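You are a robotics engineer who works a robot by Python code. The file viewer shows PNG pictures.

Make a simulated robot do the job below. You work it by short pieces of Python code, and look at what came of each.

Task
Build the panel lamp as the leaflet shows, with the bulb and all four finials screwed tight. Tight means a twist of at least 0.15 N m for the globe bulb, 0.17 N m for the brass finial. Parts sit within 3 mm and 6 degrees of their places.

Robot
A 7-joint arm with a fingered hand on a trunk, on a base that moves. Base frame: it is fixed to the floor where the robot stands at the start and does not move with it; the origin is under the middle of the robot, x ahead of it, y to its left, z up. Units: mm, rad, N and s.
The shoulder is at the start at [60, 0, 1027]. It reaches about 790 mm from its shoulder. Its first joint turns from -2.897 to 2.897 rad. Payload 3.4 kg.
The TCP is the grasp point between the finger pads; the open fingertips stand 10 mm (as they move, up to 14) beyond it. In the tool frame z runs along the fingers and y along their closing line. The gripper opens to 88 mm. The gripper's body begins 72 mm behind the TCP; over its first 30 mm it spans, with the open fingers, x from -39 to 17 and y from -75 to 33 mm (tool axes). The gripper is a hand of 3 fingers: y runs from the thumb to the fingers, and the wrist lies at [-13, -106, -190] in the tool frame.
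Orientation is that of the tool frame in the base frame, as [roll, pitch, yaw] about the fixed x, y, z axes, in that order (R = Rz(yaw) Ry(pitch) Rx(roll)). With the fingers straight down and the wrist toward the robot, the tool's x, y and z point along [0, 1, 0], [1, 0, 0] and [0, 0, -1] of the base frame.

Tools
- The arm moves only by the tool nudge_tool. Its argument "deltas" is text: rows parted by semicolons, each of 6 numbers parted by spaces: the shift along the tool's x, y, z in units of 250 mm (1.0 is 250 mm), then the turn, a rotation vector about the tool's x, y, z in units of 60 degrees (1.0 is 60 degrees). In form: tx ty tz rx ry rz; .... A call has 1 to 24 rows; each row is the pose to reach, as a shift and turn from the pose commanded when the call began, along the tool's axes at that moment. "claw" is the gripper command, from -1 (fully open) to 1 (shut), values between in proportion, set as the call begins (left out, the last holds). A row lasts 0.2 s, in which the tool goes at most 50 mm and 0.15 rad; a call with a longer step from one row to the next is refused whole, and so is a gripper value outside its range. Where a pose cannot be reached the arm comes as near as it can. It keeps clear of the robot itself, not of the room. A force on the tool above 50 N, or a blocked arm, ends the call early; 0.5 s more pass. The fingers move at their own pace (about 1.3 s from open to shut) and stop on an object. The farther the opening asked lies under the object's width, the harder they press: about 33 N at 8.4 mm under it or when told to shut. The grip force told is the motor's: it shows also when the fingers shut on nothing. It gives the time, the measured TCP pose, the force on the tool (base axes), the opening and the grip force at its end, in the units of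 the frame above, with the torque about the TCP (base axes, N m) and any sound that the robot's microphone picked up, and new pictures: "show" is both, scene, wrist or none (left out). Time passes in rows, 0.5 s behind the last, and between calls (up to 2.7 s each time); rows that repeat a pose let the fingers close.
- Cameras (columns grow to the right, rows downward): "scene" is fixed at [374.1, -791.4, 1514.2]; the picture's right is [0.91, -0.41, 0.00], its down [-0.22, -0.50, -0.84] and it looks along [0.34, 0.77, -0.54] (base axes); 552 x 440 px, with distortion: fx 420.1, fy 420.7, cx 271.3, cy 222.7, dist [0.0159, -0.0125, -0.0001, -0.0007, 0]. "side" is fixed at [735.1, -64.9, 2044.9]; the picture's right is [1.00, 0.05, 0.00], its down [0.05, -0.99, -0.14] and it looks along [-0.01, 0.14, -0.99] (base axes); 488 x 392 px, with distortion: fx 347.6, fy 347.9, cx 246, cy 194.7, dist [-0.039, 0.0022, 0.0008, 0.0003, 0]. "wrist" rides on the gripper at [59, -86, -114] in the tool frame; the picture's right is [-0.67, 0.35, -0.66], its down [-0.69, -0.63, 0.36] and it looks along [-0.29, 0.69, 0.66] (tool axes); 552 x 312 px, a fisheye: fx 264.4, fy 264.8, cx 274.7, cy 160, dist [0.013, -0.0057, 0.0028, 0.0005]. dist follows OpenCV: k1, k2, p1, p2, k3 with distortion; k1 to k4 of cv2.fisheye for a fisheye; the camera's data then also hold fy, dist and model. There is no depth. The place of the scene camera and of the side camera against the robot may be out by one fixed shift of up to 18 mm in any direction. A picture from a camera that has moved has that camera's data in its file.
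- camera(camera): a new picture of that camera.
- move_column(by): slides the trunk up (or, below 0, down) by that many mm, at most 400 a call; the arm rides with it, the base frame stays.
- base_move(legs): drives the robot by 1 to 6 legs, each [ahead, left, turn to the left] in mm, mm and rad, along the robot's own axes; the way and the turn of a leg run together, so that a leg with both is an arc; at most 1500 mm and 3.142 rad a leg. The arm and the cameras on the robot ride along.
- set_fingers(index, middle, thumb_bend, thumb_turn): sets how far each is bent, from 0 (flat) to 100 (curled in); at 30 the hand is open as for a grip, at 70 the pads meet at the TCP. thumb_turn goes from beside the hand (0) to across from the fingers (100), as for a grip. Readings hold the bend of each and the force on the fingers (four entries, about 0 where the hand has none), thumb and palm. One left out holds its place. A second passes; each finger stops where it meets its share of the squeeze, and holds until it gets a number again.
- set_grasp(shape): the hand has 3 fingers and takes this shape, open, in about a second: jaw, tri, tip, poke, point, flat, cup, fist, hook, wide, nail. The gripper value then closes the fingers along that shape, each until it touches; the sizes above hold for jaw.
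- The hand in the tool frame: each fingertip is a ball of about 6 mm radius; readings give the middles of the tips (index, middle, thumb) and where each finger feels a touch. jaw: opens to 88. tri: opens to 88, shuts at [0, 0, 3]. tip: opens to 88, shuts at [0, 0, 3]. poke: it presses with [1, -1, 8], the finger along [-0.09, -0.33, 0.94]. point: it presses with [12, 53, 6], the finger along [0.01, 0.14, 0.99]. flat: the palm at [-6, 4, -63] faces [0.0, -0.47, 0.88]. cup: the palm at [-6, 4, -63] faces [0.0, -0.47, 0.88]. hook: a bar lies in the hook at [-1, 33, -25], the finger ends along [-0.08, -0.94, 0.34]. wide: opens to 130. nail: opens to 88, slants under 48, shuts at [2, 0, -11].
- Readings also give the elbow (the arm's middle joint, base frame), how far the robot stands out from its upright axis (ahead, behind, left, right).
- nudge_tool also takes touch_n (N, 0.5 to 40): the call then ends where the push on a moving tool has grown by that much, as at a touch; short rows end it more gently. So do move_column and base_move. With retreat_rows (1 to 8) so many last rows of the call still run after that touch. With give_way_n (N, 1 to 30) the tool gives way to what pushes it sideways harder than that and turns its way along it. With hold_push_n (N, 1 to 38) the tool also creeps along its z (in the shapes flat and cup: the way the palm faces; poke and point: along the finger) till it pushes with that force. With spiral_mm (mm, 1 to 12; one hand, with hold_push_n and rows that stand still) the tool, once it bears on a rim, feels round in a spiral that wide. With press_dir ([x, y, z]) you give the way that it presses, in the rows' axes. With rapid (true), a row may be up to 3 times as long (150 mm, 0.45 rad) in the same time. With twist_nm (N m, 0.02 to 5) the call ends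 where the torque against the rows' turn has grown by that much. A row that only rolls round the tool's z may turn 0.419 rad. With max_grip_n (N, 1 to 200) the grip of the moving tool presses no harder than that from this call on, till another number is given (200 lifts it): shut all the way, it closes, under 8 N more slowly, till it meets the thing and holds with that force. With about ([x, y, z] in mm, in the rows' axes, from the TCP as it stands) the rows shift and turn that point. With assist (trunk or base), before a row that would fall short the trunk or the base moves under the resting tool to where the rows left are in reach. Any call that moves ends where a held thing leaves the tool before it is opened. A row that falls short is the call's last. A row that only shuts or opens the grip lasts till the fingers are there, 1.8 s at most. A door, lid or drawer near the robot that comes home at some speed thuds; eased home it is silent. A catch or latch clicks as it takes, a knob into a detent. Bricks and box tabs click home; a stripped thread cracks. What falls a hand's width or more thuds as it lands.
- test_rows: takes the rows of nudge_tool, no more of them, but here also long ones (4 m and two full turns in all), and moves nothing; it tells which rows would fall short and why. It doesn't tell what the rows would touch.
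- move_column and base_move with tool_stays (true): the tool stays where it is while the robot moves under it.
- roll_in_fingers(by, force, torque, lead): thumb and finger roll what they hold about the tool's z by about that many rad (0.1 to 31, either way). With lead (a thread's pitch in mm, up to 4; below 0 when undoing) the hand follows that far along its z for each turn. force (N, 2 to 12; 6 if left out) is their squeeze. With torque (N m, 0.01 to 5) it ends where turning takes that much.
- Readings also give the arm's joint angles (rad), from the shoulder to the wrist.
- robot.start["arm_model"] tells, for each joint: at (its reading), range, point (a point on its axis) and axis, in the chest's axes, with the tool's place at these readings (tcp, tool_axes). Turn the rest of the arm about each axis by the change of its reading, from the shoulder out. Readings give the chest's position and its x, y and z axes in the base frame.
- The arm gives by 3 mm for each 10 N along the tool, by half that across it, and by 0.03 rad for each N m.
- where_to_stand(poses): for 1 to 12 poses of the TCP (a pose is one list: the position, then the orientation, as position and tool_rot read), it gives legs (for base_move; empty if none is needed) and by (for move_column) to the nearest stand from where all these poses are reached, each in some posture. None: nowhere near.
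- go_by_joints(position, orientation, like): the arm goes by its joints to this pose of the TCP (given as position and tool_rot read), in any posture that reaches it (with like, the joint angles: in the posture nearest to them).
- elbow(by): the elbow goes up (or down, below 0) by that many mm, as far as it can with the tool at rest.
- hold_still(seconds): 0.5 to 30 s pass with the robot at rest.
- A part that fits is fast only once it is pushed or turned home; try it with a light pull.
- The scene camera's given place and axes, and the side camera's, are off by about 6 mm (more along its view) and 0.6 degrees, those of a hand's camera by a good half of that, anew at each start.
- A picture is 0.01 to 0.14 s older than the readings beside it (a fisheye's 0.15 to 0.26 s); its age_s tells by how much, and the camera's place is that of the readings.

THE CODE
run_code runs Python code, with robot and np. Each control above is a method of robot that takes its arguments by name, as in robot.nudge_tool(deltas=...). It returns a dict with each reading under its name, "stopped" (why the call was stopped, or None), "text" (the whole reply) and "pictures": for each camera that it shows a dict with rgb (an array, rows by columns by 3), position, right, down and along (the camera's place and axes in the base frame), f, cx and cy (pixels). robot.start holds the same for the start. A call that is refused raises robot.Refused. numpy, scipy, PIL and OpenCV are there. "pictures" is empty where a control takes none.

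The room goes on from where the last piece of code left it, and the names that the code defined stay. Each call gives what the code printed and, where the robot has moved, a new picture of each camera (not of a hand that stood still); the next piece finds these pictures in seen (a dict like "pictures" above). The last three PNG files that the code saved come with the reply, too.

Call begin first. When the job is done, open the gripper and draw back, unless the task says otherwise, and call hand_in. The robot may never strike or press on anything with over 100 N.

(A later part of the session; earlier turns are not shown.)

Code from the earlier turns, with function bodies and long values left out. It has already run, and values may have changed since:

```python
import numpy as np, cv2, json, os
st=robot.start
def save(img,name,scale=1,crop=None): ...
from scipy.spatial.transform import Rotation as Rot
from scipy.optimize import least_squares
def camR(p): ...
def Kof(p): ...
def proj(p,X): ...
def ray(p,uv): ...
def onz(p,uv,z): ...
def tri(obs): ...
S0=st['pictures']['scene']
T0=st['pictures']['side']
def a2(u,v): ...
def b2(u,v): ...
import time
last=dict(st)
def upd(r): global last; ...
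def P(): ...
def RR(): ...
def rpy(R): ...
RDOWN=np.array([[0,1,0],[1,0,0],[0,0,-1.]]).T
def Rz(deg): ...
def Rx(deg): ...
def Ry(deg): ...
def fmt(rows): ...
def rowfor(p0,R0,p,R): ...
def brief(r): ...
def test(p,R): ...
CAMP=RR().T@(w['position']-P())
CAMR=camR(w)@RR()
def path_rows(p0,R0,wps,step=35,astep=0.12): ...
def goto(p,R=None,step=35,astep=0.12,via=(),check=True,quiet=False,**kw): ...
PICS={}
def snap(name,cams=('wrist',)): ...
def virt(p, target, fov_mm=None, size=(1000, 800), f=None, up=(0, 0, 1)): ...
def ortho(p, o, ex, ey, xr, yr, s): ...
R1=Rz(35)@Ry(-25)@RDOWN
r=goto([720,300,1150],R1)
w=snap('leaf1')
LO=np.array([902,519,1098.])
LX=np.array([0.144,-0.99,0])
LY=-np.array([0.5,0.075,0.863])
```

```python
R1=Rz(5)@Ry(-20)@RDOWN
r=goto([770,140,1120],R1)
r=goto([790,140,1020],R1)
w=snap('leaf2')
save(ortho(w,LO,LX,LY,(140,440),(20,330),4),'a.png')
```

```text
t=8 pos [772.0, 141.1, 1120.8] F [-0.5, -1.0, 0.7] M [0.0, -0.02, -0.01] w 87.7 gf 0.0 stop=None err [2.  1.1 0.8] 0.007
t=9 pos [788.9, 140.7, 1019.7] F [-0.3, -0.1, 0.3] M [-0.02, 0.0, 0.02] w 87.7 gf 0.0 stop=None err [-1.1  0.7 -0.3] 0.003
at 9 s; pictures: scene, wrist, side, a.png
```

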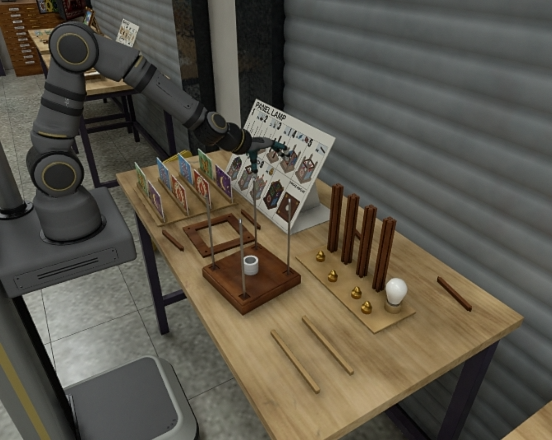

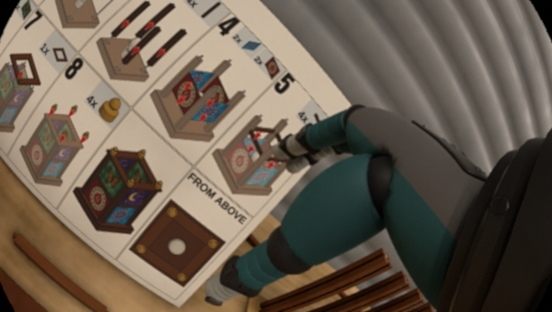

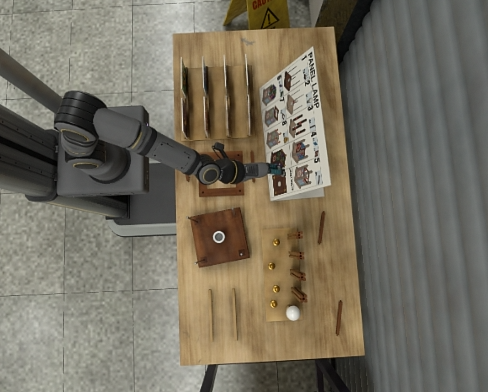

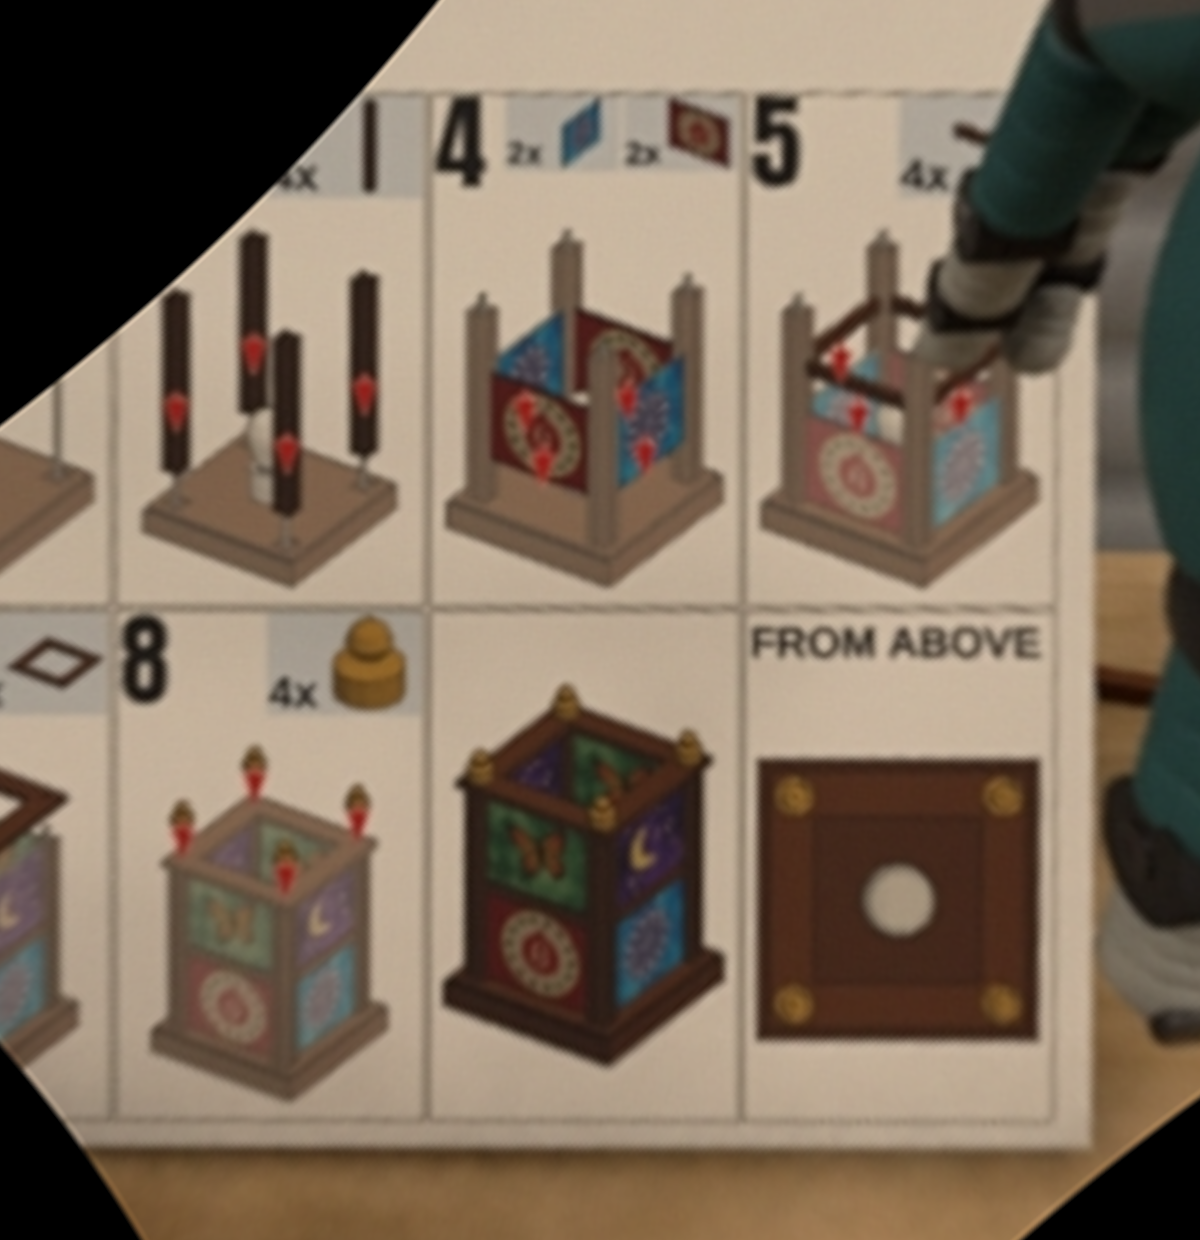

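```python
r=goto([740,190,1020],Rz(5)@RDOWN)
w=snap('v1')
save(ortho(w,[0,0,835],[0,-1,0],[-1,0,0],(-400,-50),(-820,-500),3),'a.png')
r=goto([720,170,930],Rz(5)@RDOWN)
w=snap('v2')
save(w['rgb'],'b.png',2.5)
```

```text
t=11 pos [742.5, 189.1, 1020.6] F [-1.2, 0.2, 0.4] M [0.01, 0.0, -0.01] w 87.7 gf 0.0 stop=None err [ 2.5 -0.9  0.6] 0.007
t=12 pos [717.8, 170.2, 929.6] F [-0.3, -0.4, 0.7] M [0.0, 0.0, -0.01] w 87.7 gf 0.0 stop=None err [-2.2  0.2 -0.4] 0.004
at 12 s; pictures: scene, wrist, side, a.png, b.png
```

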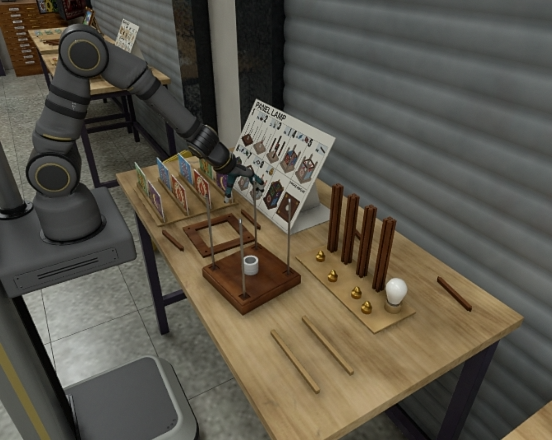

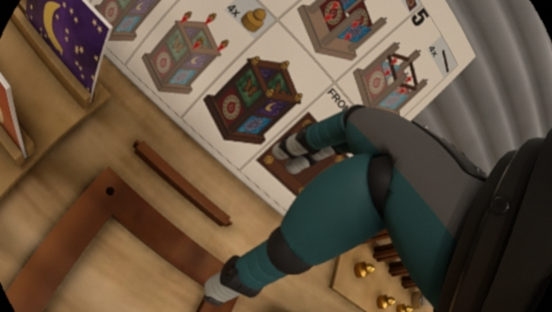

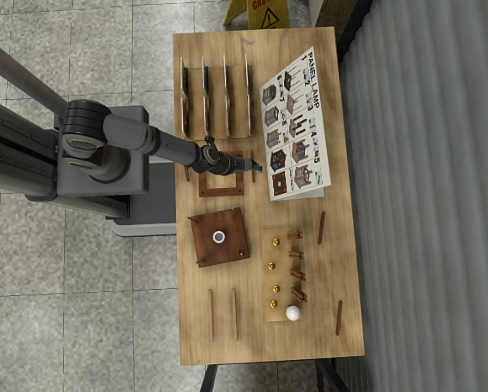

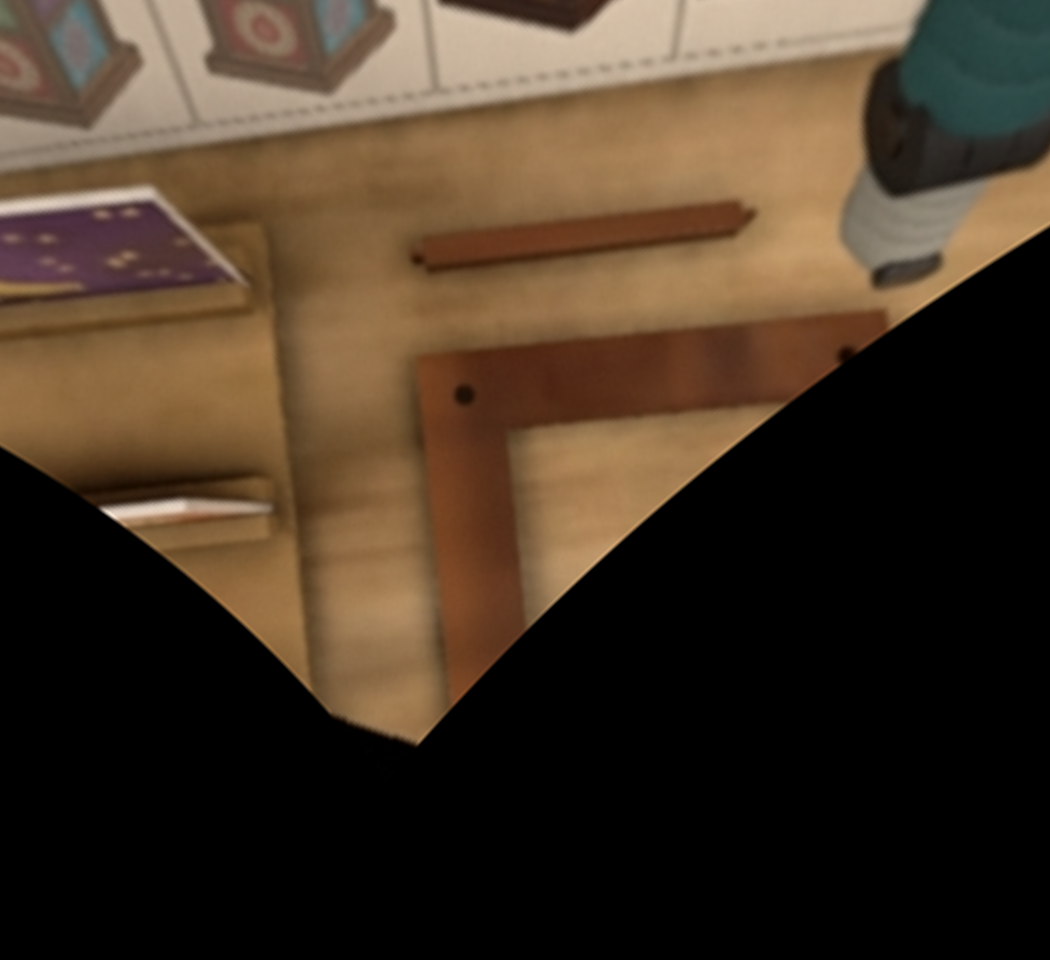

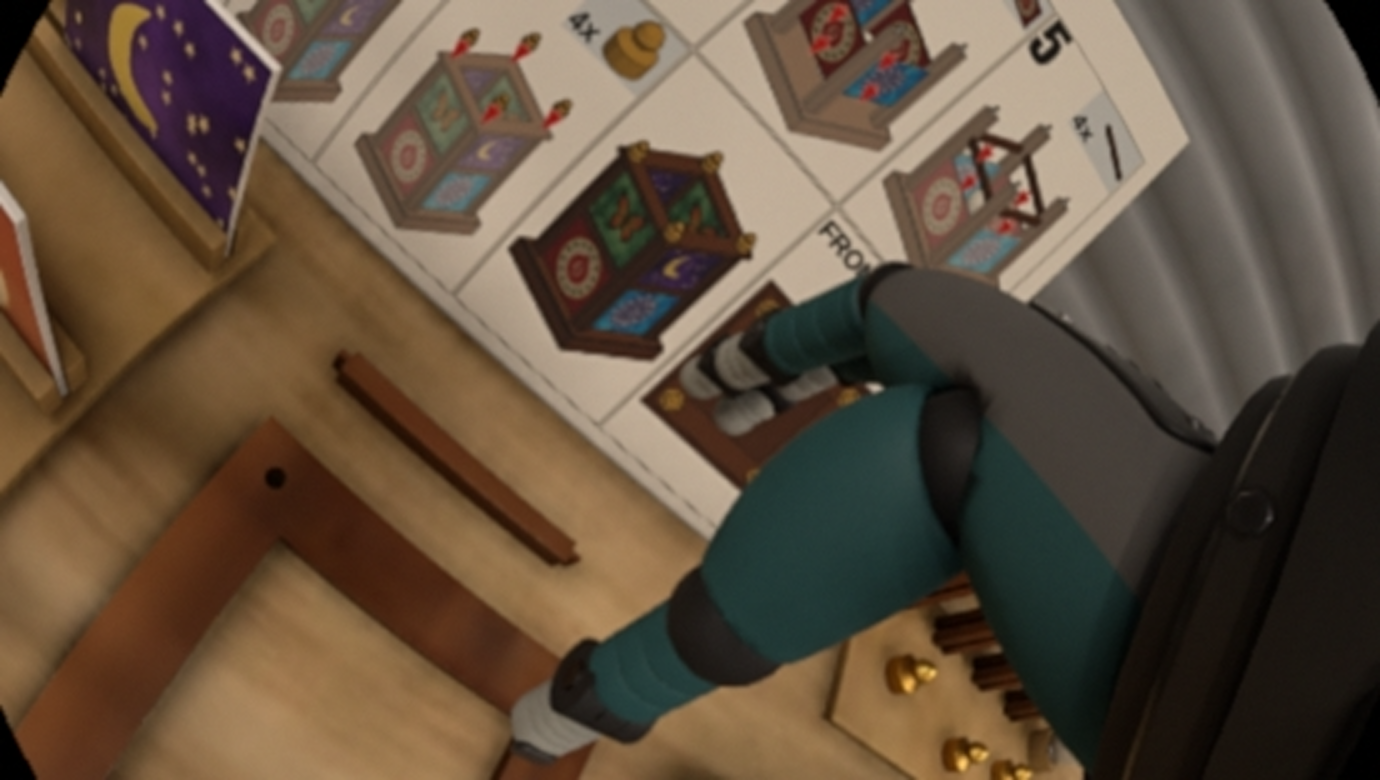

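```python
goto([720,190,1030],Rz(5)@RDOWN,quiet=True)
views=[([720,250,1060],Rz(30)@RDOWN),([700,330,1070],Rz(50)@Ry(-10)@RDOWN),([740,300,1080],Rz(10)@Ry(-25)@RDOWN),
([730,300,1100],Rz(-25)@Ry(-15)@RDOWN),([720,240,1120],Rz(-45)@RDOWN),([700,200,1130],Rz(0)@Rx(20)@RDOWN),([720,200,1140],Rz(20)@Rx(-20)@RDOWN),([760,150,1150],Rz(20)@Ry(15)@RDOWN),([650,150,1150],Rz(0)@Ry(-15)@RDOWN)]
for i,(p,R) in enumerate(views):
    try:
        r=goto(p,R)
        r=upd(robot.hold_still(seconds=0.5))
        snap('c%d'%i,('wrist','scene','side'))
        print(i,P(),last['tool_rot'])
    except RuntimeError as e: pass
def sheet(imgs,cols,name,scale=1):
    h=max(i.shape[0] for i in imgs); w=max(i.shape[1] for i in imgs)
    rows=(len(imgs)+cols-1)//cols; S=np.zeros((rows*h,cols*w,3),np.uint8)
    for k,i in enumerate(imgs): S[(k//cols)*h:(k//cols)*h+i.shape[0],(k%cols)*w:(k%cols)*w+i.shape[1]]=i
    save(S,name,scale)
sheet([PICS[k]['rgb'] for k in PICS if k.startswith('c') and k.endswith('wrist')],3,'a.png')
```

```text
t=15 pos [721.1, 250.3, 1060.1] F [0.4, -0.5, 1.1] M [-0.01, 0.05, 0.0] w 87.7 gf 0.0 stop=None err [1.1 0.3 0.1] 0.005
0 [ 721.1  250.2 1060. ] [3.137, 0.0, 2.093]
t=17 pos [699.1, 330.9, 1070.5] F [-0.8, -0.2, -0.1] M [0.0, -0.04, 0.0] w 87.7 gf 0.0 stop=None err [-0.9  0.9  0.5] 0.007
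1 [ 699.3  330.6 1070.5] [2.974, 0.001, 2.447]
t=21 pos [740.5, 298.5, 1079.5] F [0.4, -1.6, 0.3] M [0.0, -0.02, -0.01] w 87.7 gf 0.1 stop=None err [ 0.5 -1.5 -0.5] 0.006
2 [ 740.5  298.5 1079.4] [2.7, -0.002, 1.743]
t=23 pos [731.7, 300.3, 1099.5] F [0.3, 0.3, -0.3] M [-0.04, 0.01, -0.01] w 87.7 gf 0.1 stop=None err [ 1.7  0.3 -0.5] 0.004
3 [ 731.7  300.3 1099.7] [2.881, 0.002, 1.135]
t=25 pos [718.2, 240.1, 1120.0] F [-0.1, -0.4, -0.8] M [0.0, 0.0, -0.01] w 87.7 gf 0.0 stop=None err [-1.8  0.1  0. ] 0.005
4 [ 718.3  240.2 1120. ] [-3.14, -0.001, 0.783]
t=28 pos [699.6, 198.7, 1131.0] F [1.0, -0.1, -0.7] M [-0.01, 0.02, 0.01] w 87.7 gf 0.0 stop=None err [-0.4 -1.3  1. ] 0.006
5 [ 698.5  198.9 1131.1] [-3.14, -0.355, 1.568]
t=30 pos [722.2, 198.7, 1139.8] F [-0.3, 0.7, -1.0] M [0.01, 0.01, 0.03] w 87.7 gf 0.1 stop=None err [ 2.2 -1.3 -0.2] 0.012
6 [ 721.7  199.  1139.6] [-3.137, 0.353, 1.928]
t=32 pos [760.2, 150.9, 1149.7] F [0.1, -0.1, 0.7] M [0.01, 0.0, 0.02] w 87.7 gf 0.0 stop=None err [ 0.2  0.9 -0.3] 0.005
7 [ 760.2  151.  1149.8] [-2.884, -0.001, 1.918]
t=35 pos [649.0, 151.2, 1149.7] F [0.2, 0.5, 0.5] M [0.01, 0.03, 0.02] w 87.7 gf 0.0 stop=None err [-1.   1.2 -0.3] 0.006
8 [ 649.1  151.3 1149.8] [2.88, 0.0, 1.573]
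at 35 s; pictures: scene, wrist, side, a.png
```

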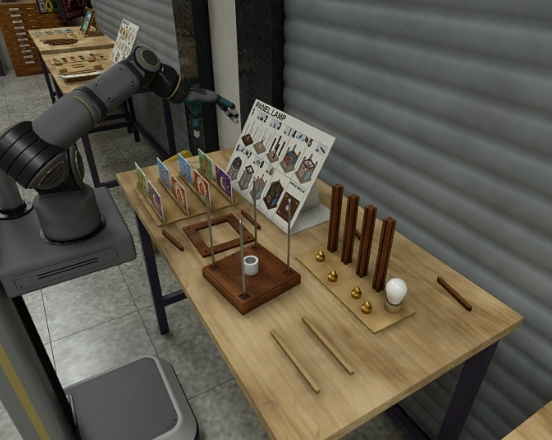

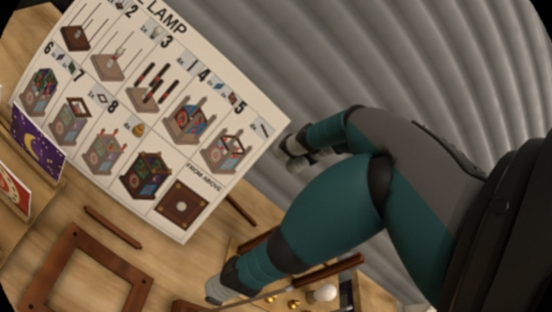

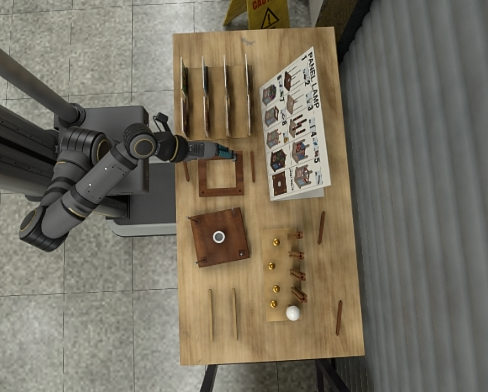

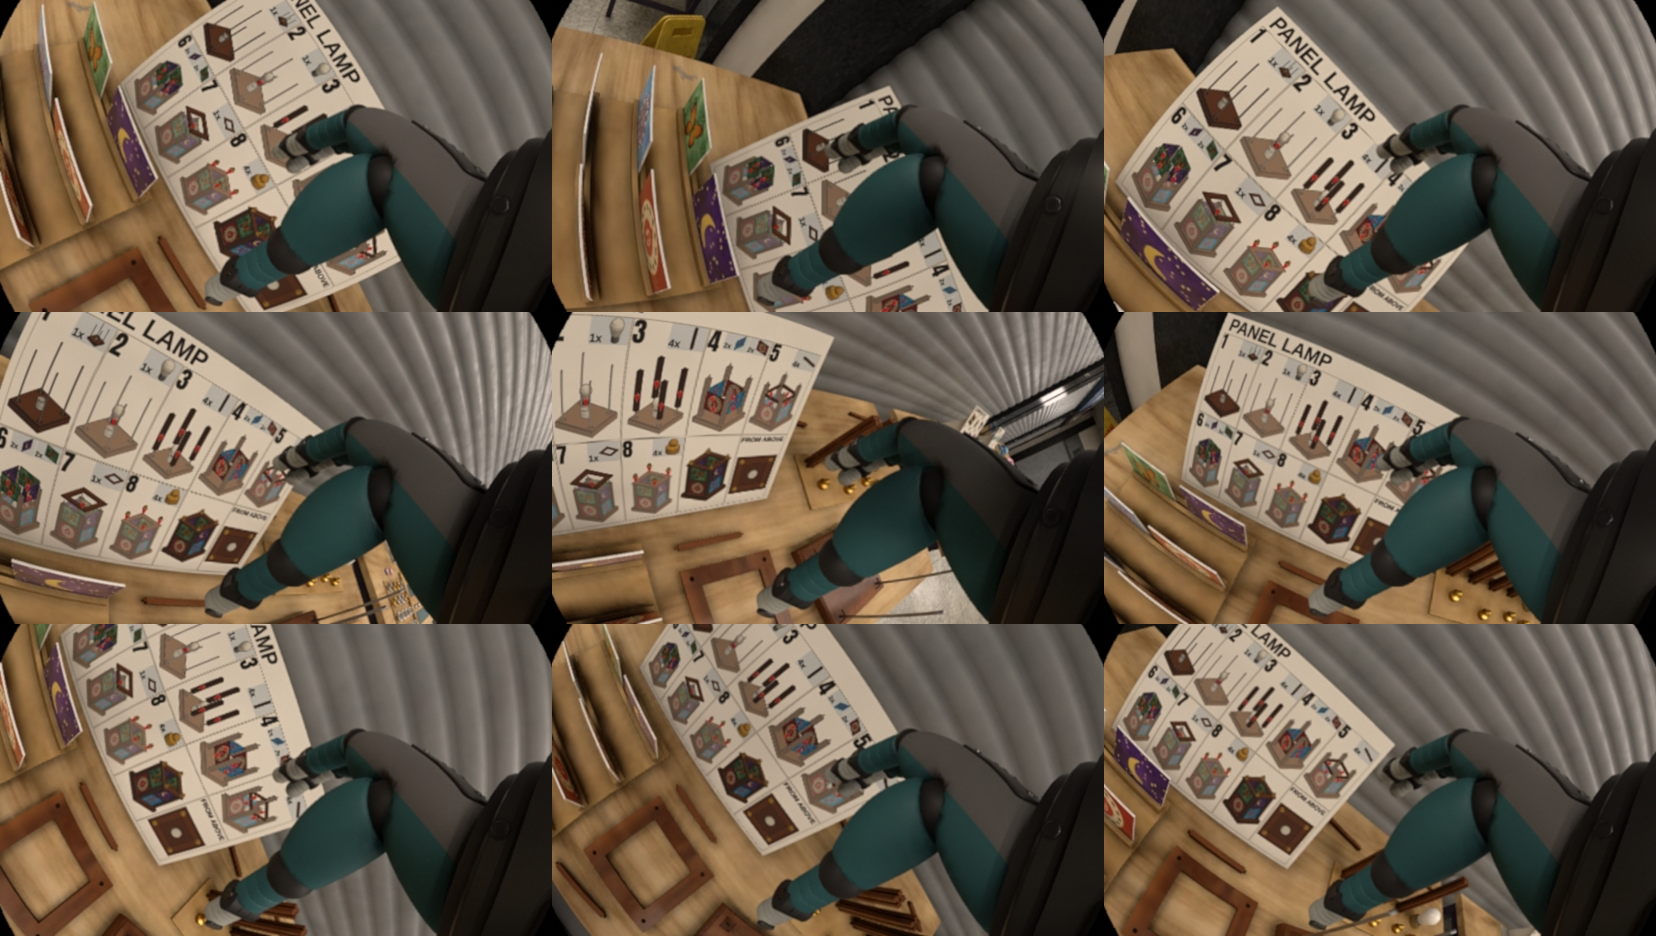

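```python
keys=[k for k in PICS if k.endswith('wrist')]
for k in keys:
    p=PICS[k]; print(k,p['R'].T@(p['position']-p['tcp']),np.degrees(Rot.from_matrix((camR(p)@p['R'])@CAMR.T).as_rotvec()))
print(last['elbow'],last['joint angles'])
# static hand mask
stack=np.array([PICS[k]['rgb'] for k in keys]).astype(float)
HM=np.zeros((312,552),np.uint8)
cv2.fillPoly(HM,[np.array([[200,312],[200,280],[228,250],[265,228],[280,190],[282,170],[268,148],[300,122],[345,100],[400,108],[480,168],[520,135],[552,120],[552,312]])],1)
yy,xx=np.mgrid[:312,:552]; HM[np.hypot(xx-274.7,yy-160)>285]=1
LX=LX/np.linalg.norm(LX); LY=LY-LX*(LX@LY); LY/=np.linalg.norm(LY); LN=np.cross(LX,LY)
def ortho_m(p,o,ex,ey,xr,yr,s):
    q=dict(p); q['rgb']=(1-HM)*255
    return ortho(p,o,ex,ey,xr,yr,s), ortho(q,o,ex,ey,xr,yr,s)>250
O={k:ortho_m(PICS[k],LO,LX,LY,(-10,440),(0,340),2) for k in keys}
sheet([O[k][0]*O[k][1][...,None] for k in keys],4,'a.png',0.45)
```

```text
leaf1_wrist [  58.97  -85.49 -114.05] [-0.11 -0.06  0.04]
leaf2_wrist [  57.29  -85.22 -114.07] [-0.19 -0.06  0.13]
v1_wrist [  59.53  -85.87 -113.72] [-0.09 -0.08  0.05]
v2_wrist [  59.46  -85.71 -114.09] [-0.1   0.    0.02]
c0_wrist [  57.78  -85.64 -114.39] [-0.11  0.02  0.14]
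c1_wrist [  58.74  -87.82 -114.92] [-0.09 -0.08 -0.1 ]
c2_wrist [  58.03  -86.06 -114.77] [-0.06  0.02 -0.01]
c3_wrist [  58.76  -86.56 -114.59] [-0.07 -0.06  0.1 ]
c4_wrist [  57.75  -84.75 -114.31] [-0.06  0.   -0.01]
c5_wrist [  57.59  -84.72 -112.47] [-0.13 -0.12  0.14]
c6_wrist [  60.75  -85.79 -114.49] [-0.14 -0.21  0.04]
c7_wrist [  59.21  -86.21 -114.35] [-0.01 -0.08  0.03]
c8_wrist [  58.25  -86.99 -113.46] [-0.11 -0.02 -0.06]
[268.8, -63.7, 1233.2] [1.827, 1.159, 2.267, 2.314, 1.665, -1.114, -2.229]
at 35 s; pictures: a.png
```

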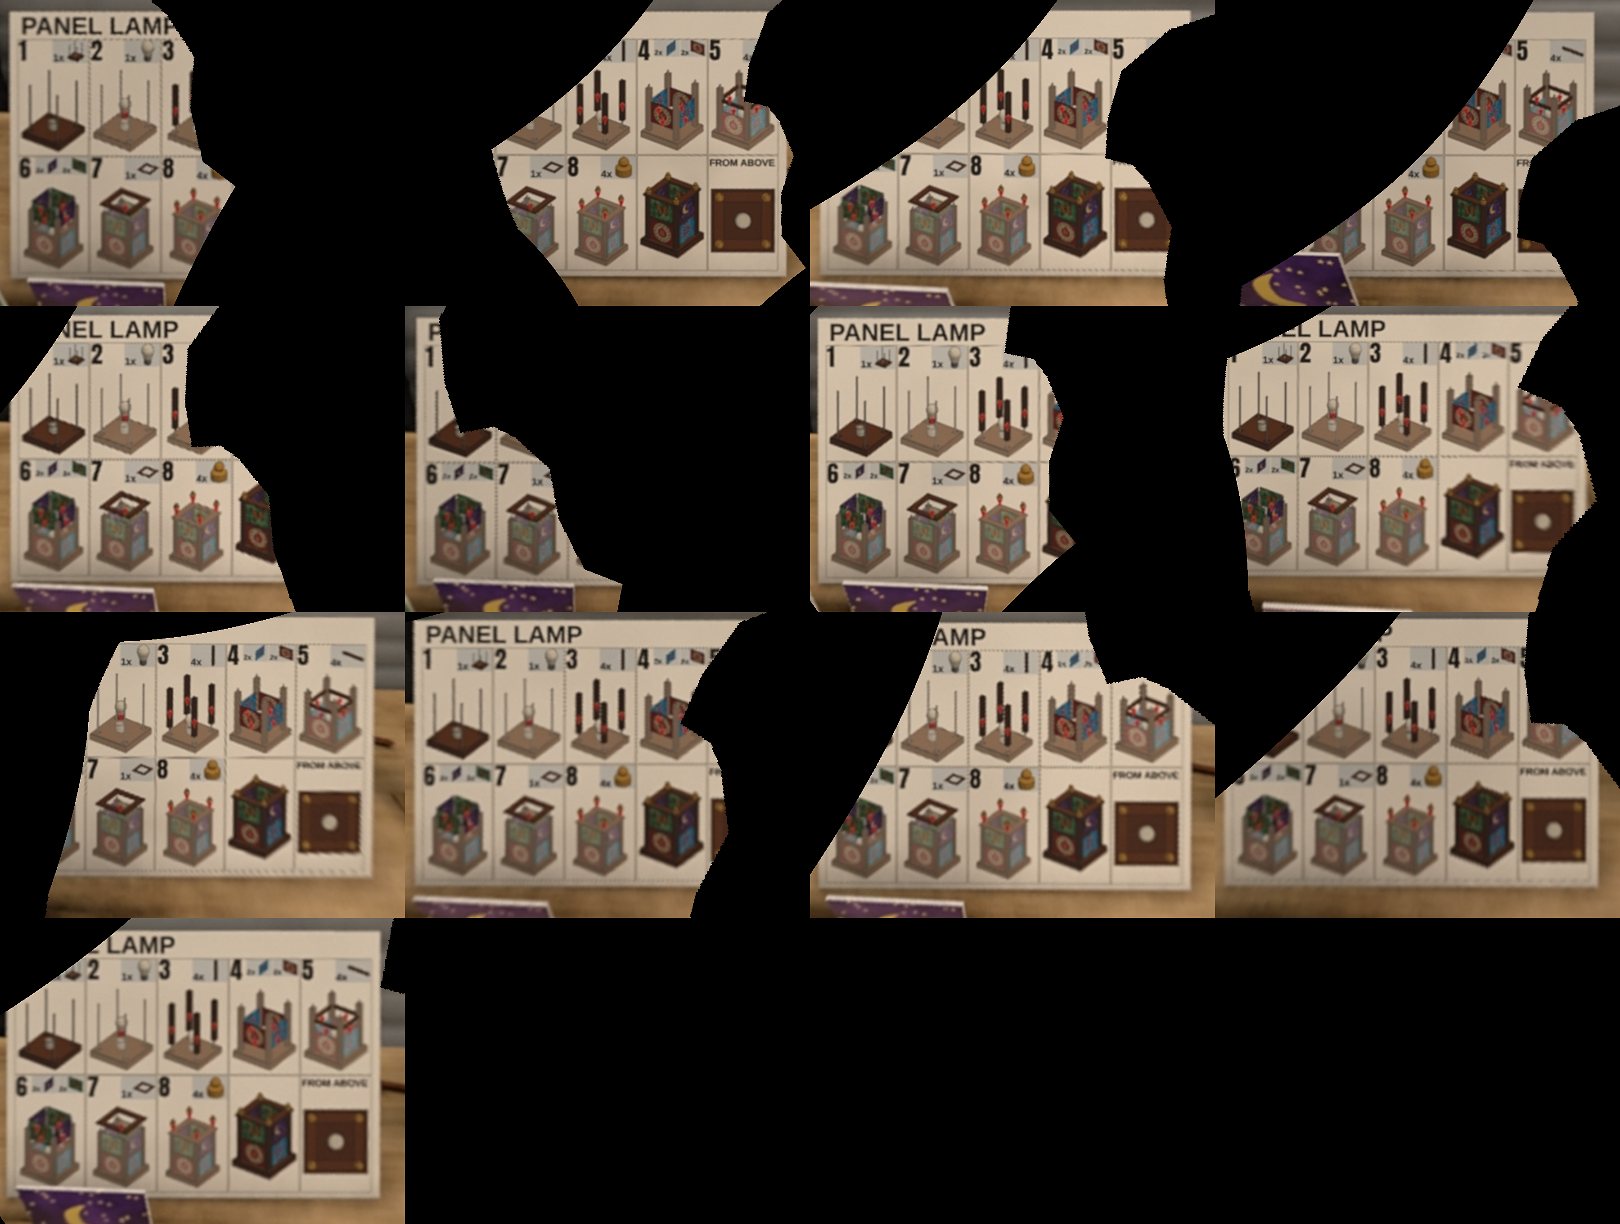

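```python
def gray(i): return cv2.cvtColor(i,cv2.COLOR_RGB2GRAY).astype(np.float32)
def subpk(C):
    _,mx,_,(x,y)=cv2.minMaxLoc(C)
    if x in(0,C.shape[1]-1) or y in (0,C.shape[0]-1): return None
    dx=.5*(C[y,x-1]-C[y,x+1])/(C[y,x-1]-2*C[y,x]+C[y,x+1]); dy=.5*(C[y-1,x]-C[y+1,x])/(C[y-1,x]-2*C[y,x]+C[y+1,x])
    return x+dx,y+dy,mx
def track(cams,LO,LX,LY,ref='c8_wrist',srch=24):
    O={k:ortho_m(cams[k],LO,LX,LY,(-10,440),(0,340),2) for k in cams}
    G={k:cv2.GaussianBlur(gray(O[k][0]),(0,0),1.2) for k in O}
    m=cv2.erode(O[ref][1].astype(np.uint8),np.ones((45,45)),borderValue=0); m[570:]=0; m[:,820:]=0; m[:,:50]=0; m[:50]=0
    c=cv2.goodFeaturesToTrack(G[ref],120,0.03,30,mask=m,blockSize=15).reshape(-1,2).astype(int)
    obs=[];h=20
    for j,(x,y) in enumerate(c):
        T=G[ref][y-h:y+h+1,x-h:x+h+1]
        for k in cams:
            a=h+srch
            if y-a<0 or x-a<0 or y+a>=G[k].shape[0] or x+a>=G[k].shape[1]: continue
            s=subpk(cv2.matchTemplate(G[k][y-a:y+a+1,x-a:x+a+1],T,cv2.TM_CCOEFF_NORMED))
            if s is None or s[2]<0.9: continue
            xx,yy=x-srch+s[0],y-srch+s[1]
            if not O[k][1][int(yy)-h:int(yy)+h,int(xx)-h:int(xx)+h].all(): continue
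            X=LO+LX*(xx/2-10)+LY*(yy/2)
            obs.append((k,j,proj(cams[k],X)[0]))
    return c/2-[10,0],obs
cams={k:PICS[k] for k in keys}
c,obs=track(cams,LO,LX,LY); print(len(c),len(obs))
def pnp_ba(c,obs,mode,sig_p=0.5,sig_r=0.002):
    ks=sorted(set(o[0] for o in obs)); n=len(c)
    by={k:(np.array([o[1] for o in obs if o[0]==k]),np.array([o[2] for o in obs if o[0]==k])) for k in ks}
    def cam(k,x,i):
        p=dict(PICS[k]); 
        if mode=='cam': Rc=camR(p); pos=p['position']
        else: Rc=CAMR@p['R'].T; pos=p['tcp']+p['R']@CAMP
        d=x[9+2*n+6*i:9+2*n+6*i+6]
        pos=pos+Rc.T@x[:3]+d[:3]; Rc=Rot.from_rotvec(x[3:6]+d[3:]).as_matrix()@Rc
        p['position']=pos; p['right'],p['down'],p['along']=Rc; return p
    def pts(x):
        q=c+x[9:9+2*n].reshape(-1,2)
        return LO+q[:,:1]*LX+q[:,1:]*LY+LN*(x[6]+x[7]*(q[:,:1]-200)/200+x[8]*(q[:,1:]-150)/150)
    def f(x):
        X=pts(x); r=[((proj(cam(k,x,i),X[by[k][0]])-by[k][1])/0.25).ravel() for i,k in enumerate(ks)]
        d=x[9+2*n:].reshape(-1,6)
        return np.concatenate(r+[(d[:,:3]/sig_p).ravel(),(d[:,3:]/sig_r).ravel(),x[9:9+2*n]/100,x[:3]/5,x[3:6]/0.01])
    s=least_squares(f,np.zeros(9+2*n+6*len(ks)),loss='soft_l1',x_scale='jac',max_nfev=25)
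    x=s.x; d=x[9+2*n:].reshape(-1,6); cov=np.linalg.pinv(s.jac.T@s.jac)
    print(mode,'cost',s.cost,'rms px',np.std(s.fun[:2*len(obs)])*.25,'dp',x[:3],'+-',np.sqrt(np.diag(cov))[:3],'dr deg',np.degrees(x[3:6]),'plane',x[6:9],'view dev',d[:,:3].std(0),np.degrees(d[:,3:]).std(0))
    return x,{k:cam(k,x,i) for i,k in enumerate(ks)},pts(x),d
t0=time.time()
resA=pnp_ba(c,obs,'cam'); resB=pnp_ba(c,obs,'tcp'); print(time.time()-t0)
```

```text
120 943
cam cost 59.491683005086756 rms px 0.05511752573352656 dp [2.41 2.07 7.38] +- [0.79 0.57 0.75] dr deg [-0.04 -0.21 -0.12] plane [11.13 -0.65  1.08] view dev [0.31 0.33 0.55] [0.07 0.08 0.05]
tcp cost 59.37603106169168 rms px 0.05567435547142739 dp [ 3.89 -0.04  6.8 ] +- [0.78 0.6  0.77] dr deg [-0.04 -0.29 -0.11] plane [10.93 -0.89  0.98] view dev [0.47 0.33 0.24] [0.07 0.05 0.07]
26.152889251708984
at 35 s; pictures: none, as the robot has not moved
```

```python
CP0=np.mean([PICS[k]['R'].T@(PICS[k]['position']-PICS[k]['tcp']) for k in keys],0)
CR0=Rot.from_matrix([camR(PICS[k])@PICS[k]['R'] for k in keys]).mean().as_matrix()
xa,xb=resA[0],resB[0]
CPa=CP0+CR0.T@xa[:3]; CRa=Rot.from_rotvec(xa[3:6]).as_matrix()@CR0
CPb=CAMP+CAMR.T@xb[:3]; CRb=Rot.from_rotvec(xb[3:6]).as_matrix()@CAMR
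print(CP0,CPa,CPb,np.degrees(Rot.from_matrix(CRa@CRb.T).as_rotvec()))
CP=(CPa+CPb)/2; CR=Rot.from_matrix([CRa,CRb]).mean().as_matrix()
def toolcam(img=None):
    p=dict(PICS['c8_wrist']); p['position']=CP.copy(); p['right'],p['down'],p['along']=CR
    if img is not None: p['rgb']=img
    return p
def fixw(p):
    # tool pose as mean of the reading and the camera's given pose
    q=dict(p); Rg=camR(p).T@CR0; pg=p['position']-Rg@CP0
    Rt=Rot.from_matrix([Rg,p['R']]).mean().as_matrix(); pt=(pg+p['tcp'])/2
    q['position']=pt+Rt@CP; q['right'],q['down'],q['along']=CR@Rt.T; q['tcp']=pt;q['R']=Rt
    return q
def draw(p,pts=(),lines=(),scale=3,crop=None,circ=(),col=(255,0,0)):
    img=p['rgb']; x0=y0=0
    if crop is not None: x0,y0,x1,y1=crop; img=img[y0:y1,x0:x1]
    img=cv2.resize(img,None,fx=scale,fy=scale,interpolation=cv2.INTER_CUBIC)
    T=lambda uv:((np.array(uv)-[x0,y0]+.5)*scale-.5)
    for X in pts:
        u=T(proj(p,X)[0]); cv2.drawMarker(img,tuple(int(round(a)) for a in u),col,cv2.MARKER_CROSS,9,1)
    for L in lines:
        L=np.array(L,float); Q=np.concatenate([np.linspace(L[i],L[i+1],12) for i in range(len(L)-1)])
        cv2.polylines(img,[(T(proj(p,Q))*16).round().astype(np.int32)],False,col,1,cv2.LINE_AA,4)
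    for X,rad in circ:
        a=np.array(X)-p['position']; a/=np.linalg.norm(a); e1=np.cross(a,[.1,.2,1]); e1/=np.linalg.norm(e1); e2=np.cross(a,e1)
        t=np.linspace(0,2*np.pi,40)[:,None]
        cv2.polylines(img,[(T(proj(p,X+rad*(np.cos(t)*e1+np.sin(t)*e2)))*16).round().astype(np.int32)],False,col,1,cv2.LINE_AA,4)
    return img
tips=np.array(last['fingertips'])
tc=toolcam(PICS['leaf2_wrist']['rgb'])
t0c=dict(tc); t0c['position']=CP0; t0c['right'],t0c['down'],t0c['along']=CR0
sheet([draw(tc,tips,circ=[(t,6) for t in tips],scale=5,crop=(185,110,335,312)),draw(t0c,tips,circ=[(t,6) for t in tips],scale=5,crop=(185,110,335,312))],2,'a.png')
```

```text
[  58.62  -85.91 -114.13] [  53.48  -81.25 -110.07] [  54.08  -80.55 -111.39] [-0.1   0.03  0.03]
at 35 s; pictures: a.png
```

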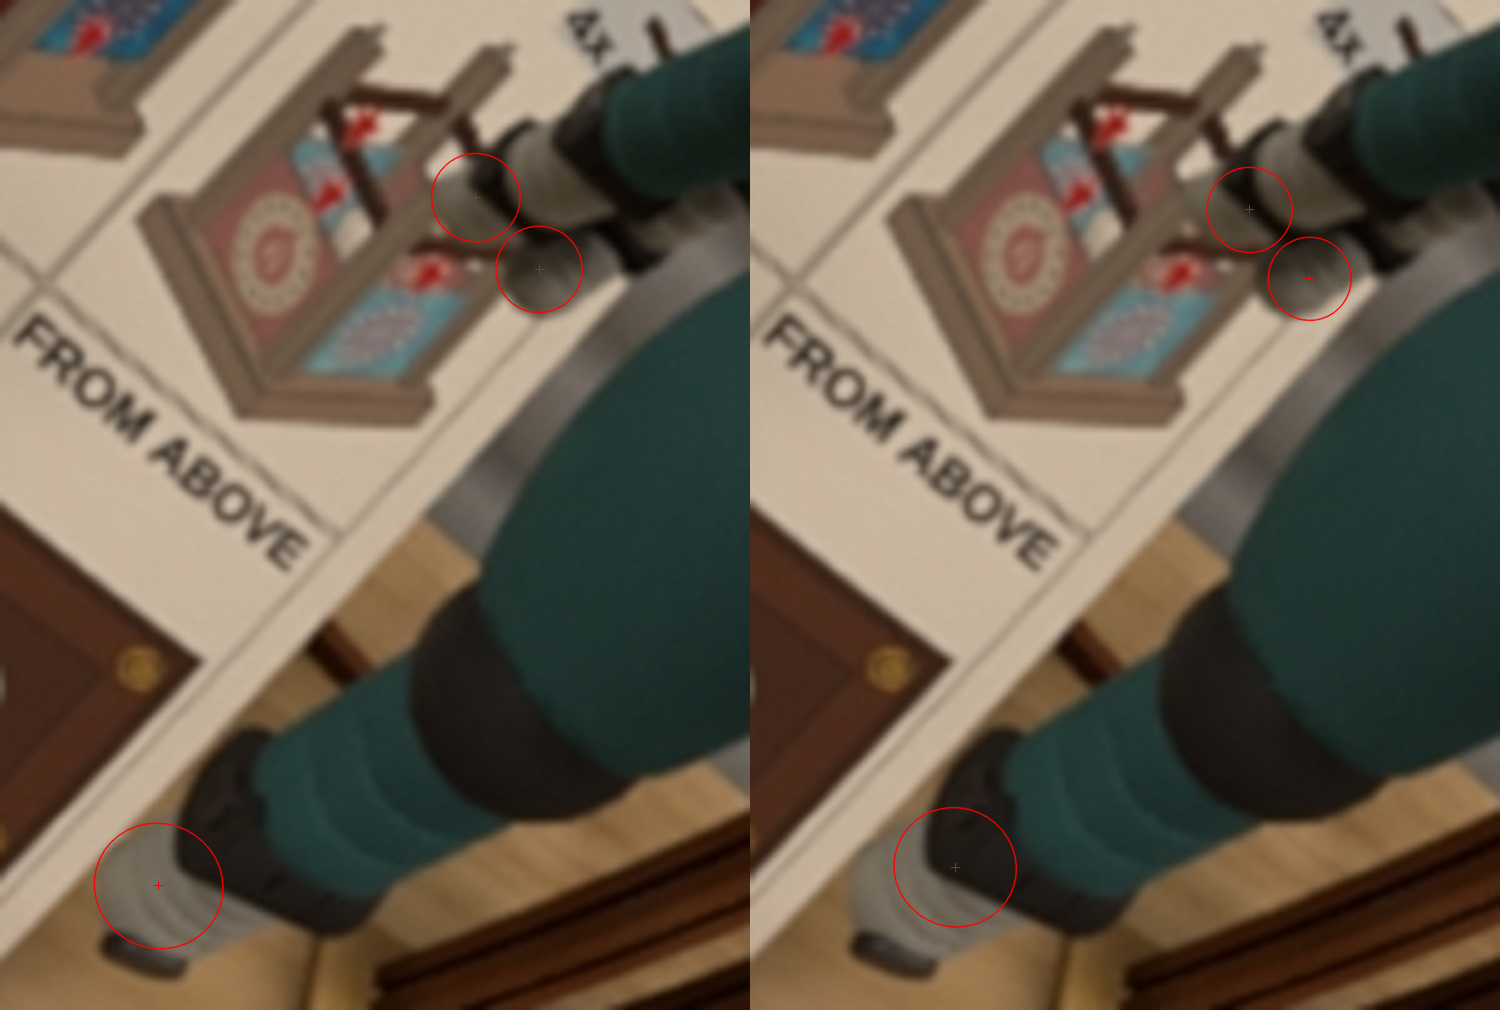

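```python
import pickle
def snap(name,cams=('wrist',)):
    out={}
    for c in cams:
        r=robot.camera(camera=c); p=r['pictures'][c]; p['tcp']=P(); p['R']=RR(); p['tips']=np.array(last['fingertips'])
        if c=='wrist': p=fixw(p)
        elif c in FIX: p.update(FIX[c])
        PICS[name+'_'+c]=p; out[c]=p
    return out[cams[0]] if len(cams)==1 else out
FIX={}
for k in keys: PICS[k]=fixw(PICS[k])
goto([640,150,1200],Rz(5)@RDOWN)
r=upd(robot.elbow(by=200)); print(r['elbow'],r['joint angles'],brief(r))
def drive(x,y,h=None,**kw):
    x0,y0,h0=last['robot x, y, heading']
    if h is None: h=h0
    d=Rz(np.degrees(h0)).T@np.array([x-x0,y-y0,0])
    r=upd(robot.base_move(legs=[[float(d[0]),float(d[1]),float(h-h0)]],**kw)); print('base',r['robot x, y, heading'],brief(r)); return r
r=drive(240,-60)
w=snap('b0')
```

```text
t=36 pos [641.3, 149.5, 1200.4] F [-1.3, 0.6, 0.0] M [0.01, 0.03, 0.02] w 87.7 gf 0.1 stop=None err [ 1.3 -0.5  0.4] 0.005
[235.2, 66.1, 1341.2] [2.302, 0.536, 2.391, 1.93, 2.663, -0.981, -2.948] t=38 pos [641.3, 149.6, 1200.3] F [0.1, -0.1, -0.3] M [-0.03, -0.02, -0.03] w 87.7 gf 0.1 stop=None
base [244.2, -58.4, 0.098] t=40 pos [664.8, -69.0, 1201.2] F [0.1, -0.6, -0.2] M [0.02, 0.03, 0.02] w 87.7 gf 0.0 stop=None
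at 40 s; pictures: scene, wrist, side
```

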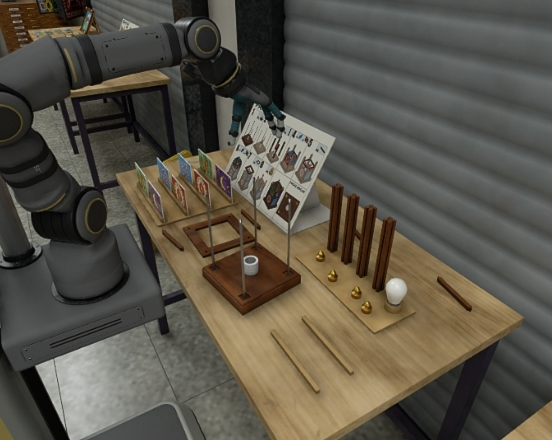

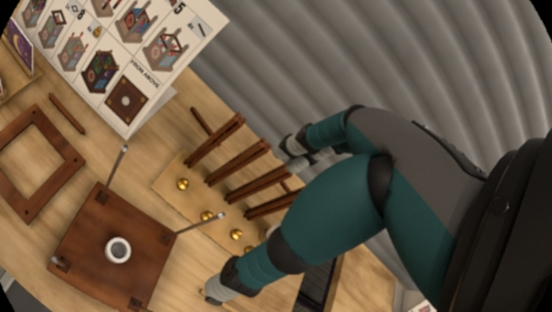

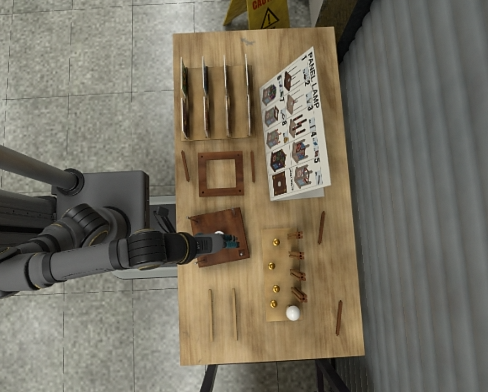

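```python
AM=st['arm_model']; QA=np.array(AM['at']); QR=np.array(AM['range']); APT=np.array(AM['point']); AAX=np.array(AM['axis']); AAX/=np.linalg.norm(AAX,axis=1,keepdims=True)
def rotm(a,t):
    K=np.array([[0,-a[2],a[1]],[a[2],0,-a[0]],[-a[1],a[0],0]]); return np.eye(3)+np.sin(t)*K+(1-np.cos(t))*K@K
def chest(): return np.array(last['chest position']),np.array(last['chest axes']).T
def fk(q,ch=None):
    t,R=ch if ch is not None else chest(); t=t.copy(); pts=[];axs=[]
    for i in range(7):
        pts.append(t+R@APT[i]); axs.append(R@AAX[i])
        Ri=rotm(AAX[i],q[i]-QA[i]); t=t+R@(APT[i]-Ri@APT[i]); R=R@Ri
    return t+R@np.array(AM['tcp']),R@np.array(AM['tool_axes']).T,np.array(pts),np.array(axs)
def ik(p,R,q0,ch=None,w=1.0):
    def f(q):
        pp,RRr,_,_=fk(q,ch)
        return np.r_[pp-p,200*Rot.from_matrix(RRr@R.T).as_rotvec(),w*(q-q0)]
    s=least_squares(f,np.clip(q0,QR[:,0]+.06,QR[:,1]-.06),bounds=(QR[:,0]+.05,QR[:,1]-.05))
    return s.x,np.linalg.norm(s.fun[:6])
print(fk(last['joint angles'])[0],P())
goto([560,-60,1300],Rz(5)@RDOWN)
print(last['joint angles'])
q,e=ik(P(),RR(),np.array([0,-0.3,0,1.9,0,1.2,-0.7])); print(q,e,fk(q)[2])
```

```text
[ 664.24  -70.72 1201.84] [ 664.8  -69.  1201.2]
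NOT MOVED: would fall short: row 4, 5 (row 4: joint 3 at its end (1 is at the shoulder); short by 17.0 mm and 0.0 rad; another posture of the arm reaches the last pose; with assist the robot looks for a place from which the rows are in reach)
fingertips at the last pose, as now bent (base frame): [[607.0, -52.0, 1297.0], [609.0, -66.0, 1296.0], [509.0, -66.0, 1298.0]]
Traceback (most recent call last):
  File "code15", line 19, in <module>
    goto([560,-60,1300],Rz(5)@RDOWN)
    ~~~~^^^^^^^^^^^^^^^^^^^^^^^^^^^^
  File "code7", line 21, in goto
    print('NOT MOVED:',t); raise RuntimeError('reach')
                           ^^^^^^^^^^^^^^^^^^^^^^^^^^^
RuntimeError: reach
at 40 s; pictures: scene, wrist, side
```

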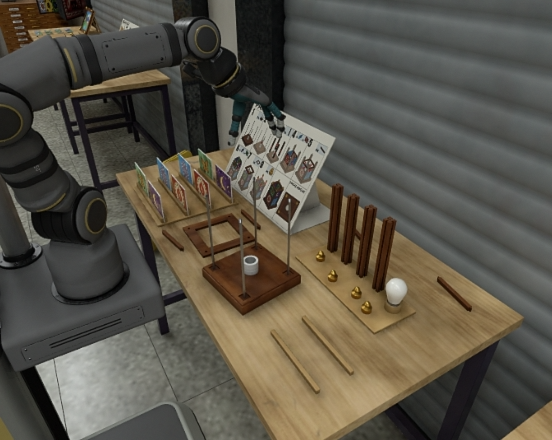

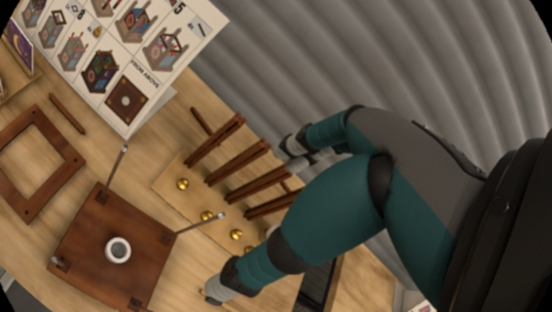

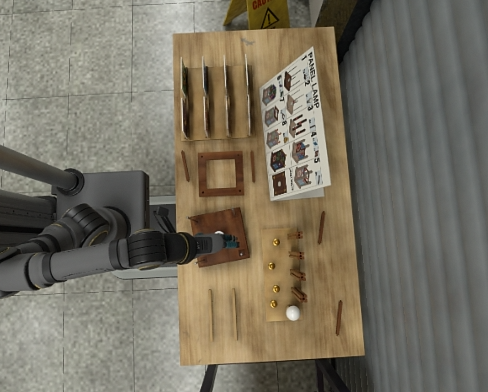

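```python
tp=np.array([640,-70,1280]); TR=Rz(5)@RDOWN
q,e=ik(tp,TR,np.array([0,-0.3,0,1.9,0,1.2,-0.7])); print(q,e,fk(q)[2])
q0=np.array(last['joint angles'])
for s in np.linspace(0,1,9):
    p_,R_,pts,_=fk(q0+(q-q0)*s); print(p_,pts[3],pts[5],R_[:,2])
```

```text
[ 0.16 -0.36 -0.08  1.69  0.12  1.18 -0.23] 0.003126564485561969 [[ 304.04  -52.38  954.34]
 [ 304.02  -52.22 1107.84]
 [ 276.66  -50.71 1180.98]
 [ 244.44  -51.43 1363.66]
 [ 332.13  -64.23 1420.26]
 [ 535.64  -91.82 1469.81]
 [ 577.64  -88.17 1413.85]]
[ 664.24  -70.72 1201.84] [ 257.45 -156.49 1344.35] [ 559.61  -91.88 1391.58] [ 0. -0. -1.]
[ 746.05  -97.65 1184.74] [ 299.7  -148.99 1351.97] [ 606.47  -89.04 1351.59] [ 0.18 -0.06 -0.98]
[ 809.3   -97.62 1188.44] [ 330.83 -128.58 1357.72] [ 637.28  -79.48 1320.64] [ 0.39 -0.1  -0.92]
[ 846.49  -66.72 1206.43] [ 347.42 -100.85 1362.29] [ 653.36  -68.73 1306.92] [ 0.55 -0.06 -0.83]
[ 850.65  -19.19 1224.73] [ 348.29  -71.93 1366.  ] [ 656.3   -59.05 1314.38] [ 0.6   0.04 -0.8 ]
[ 823.08   18.08 1236.67] [ 334.44  -47.9  1368.7 ] [ 645.84  -51.85 1342.  ] [ 0.53  0.11 -0.84]
[ 773.27   23.36 1247.2 ] [ 308.95  -34.14 1369.83] [ 620.78  -50.55 1383.88] [ 0.37  0.1  -0.92]
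[ 710.59   -8.63 1262.82] [ 276.81  -34.66 1368.5 ] [ 582.02  -61.52 1430.36] [ 0.19  0.03 -0.98]
[ 640.  -70. 1280.] [ 244.44  -51.43 1363.66] [ 535.64  -91.82 1469.81] [-0.  0. -1.]
at 40 s; pictures: none, as the robot has not moved
```

```python
r=upd(robot.go_by_joints(position=tp.tolist(),orientation=rpy(TR),like=q.tolist())); print(brief(r),r['joint angles'])
QN=np.array([0,-0.3,0,1.9,0,1.2,-0.7])
def look(p,R,name,cams=('wrist',),**kw):
    r=goto(p,R,**kw); upd(robot.hold_still(seconds=0.5)); print(name,last['joint angles']); return snap(name,cams)
look([600,-100,1170],Rz(15)@Ry(5)@RDOWN,'b1')
look([690,-90,1130],Rz(5)@Ry(15)@RDOWN,'b2')
look([660,-20,1130],Rz(-20)@Ry(10)@RDOWN,'b3')
look([690,-60,1130],Rz(45)@Ry(15)@RDOWN,'b4')
sheet([PICS['b%d_wrist'%i]['rgb'] for i in (1,2,3,4)],2,'a.png',1.5)
```

```text
t=46 pos [639.6, -68.5, 1279.9] F [0.0, -0.1, -0.6] M [0.0, 0.01, 0.0] w 87.8 gf 0.1 stop=None [0.157, -0.349, -0.077, 1.677, 0.115, 1.185, -0.23]
t=48 pos [601.2, -102.5, 1169.6] F [-0.5, -0.9, 0.2] M [-0.01, -0.03, 0.0] w 87.8 gf 0.0 stop=None err [ 1.2 -2.5 -0.4] 0.007
b1 [0.113, -0.466, -0.26, 2.086, 0.187, 1.023, -0.599]
t=49 pos [690.0, -88.8, 1129.9] F [-0.6, 0.2, 0.4] M [0.01, 0.0, 0.01] w 87.8 gf 0.1 stop=None err [ 0.   1.2 -0.1] 0.006
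b2 [0.106, -0.017, -0.157, 1.784, 0.11, 1.009, -0.295]
t=51 pos [660.3, -21.1, 1128.5] F [-0.3, 0.5, -0.3] M [0.05, 0.0, -0.03] w 87.8 gf 0.1 stop=None err [ 0.3 -1.1 -1.5] 0.007
b3 [0.052, -0.218, 0.086, 2.005, -0.237, 0.941, 0.585]
t=54 pos [689.7, -59.4, 1129.9] F [-0.2, 0.2, 0.2] M [0.02, -0.02, -0.01] w 87.8 gf 0.0 stop=None err [-0.3  0.6 -0.1] 0.002
b4 [0.04, 0.068, -0.223, 1.682, 0.351, 1.183, -1.044]
at 54 s; pictures: scene, wrist, side, a.png
```

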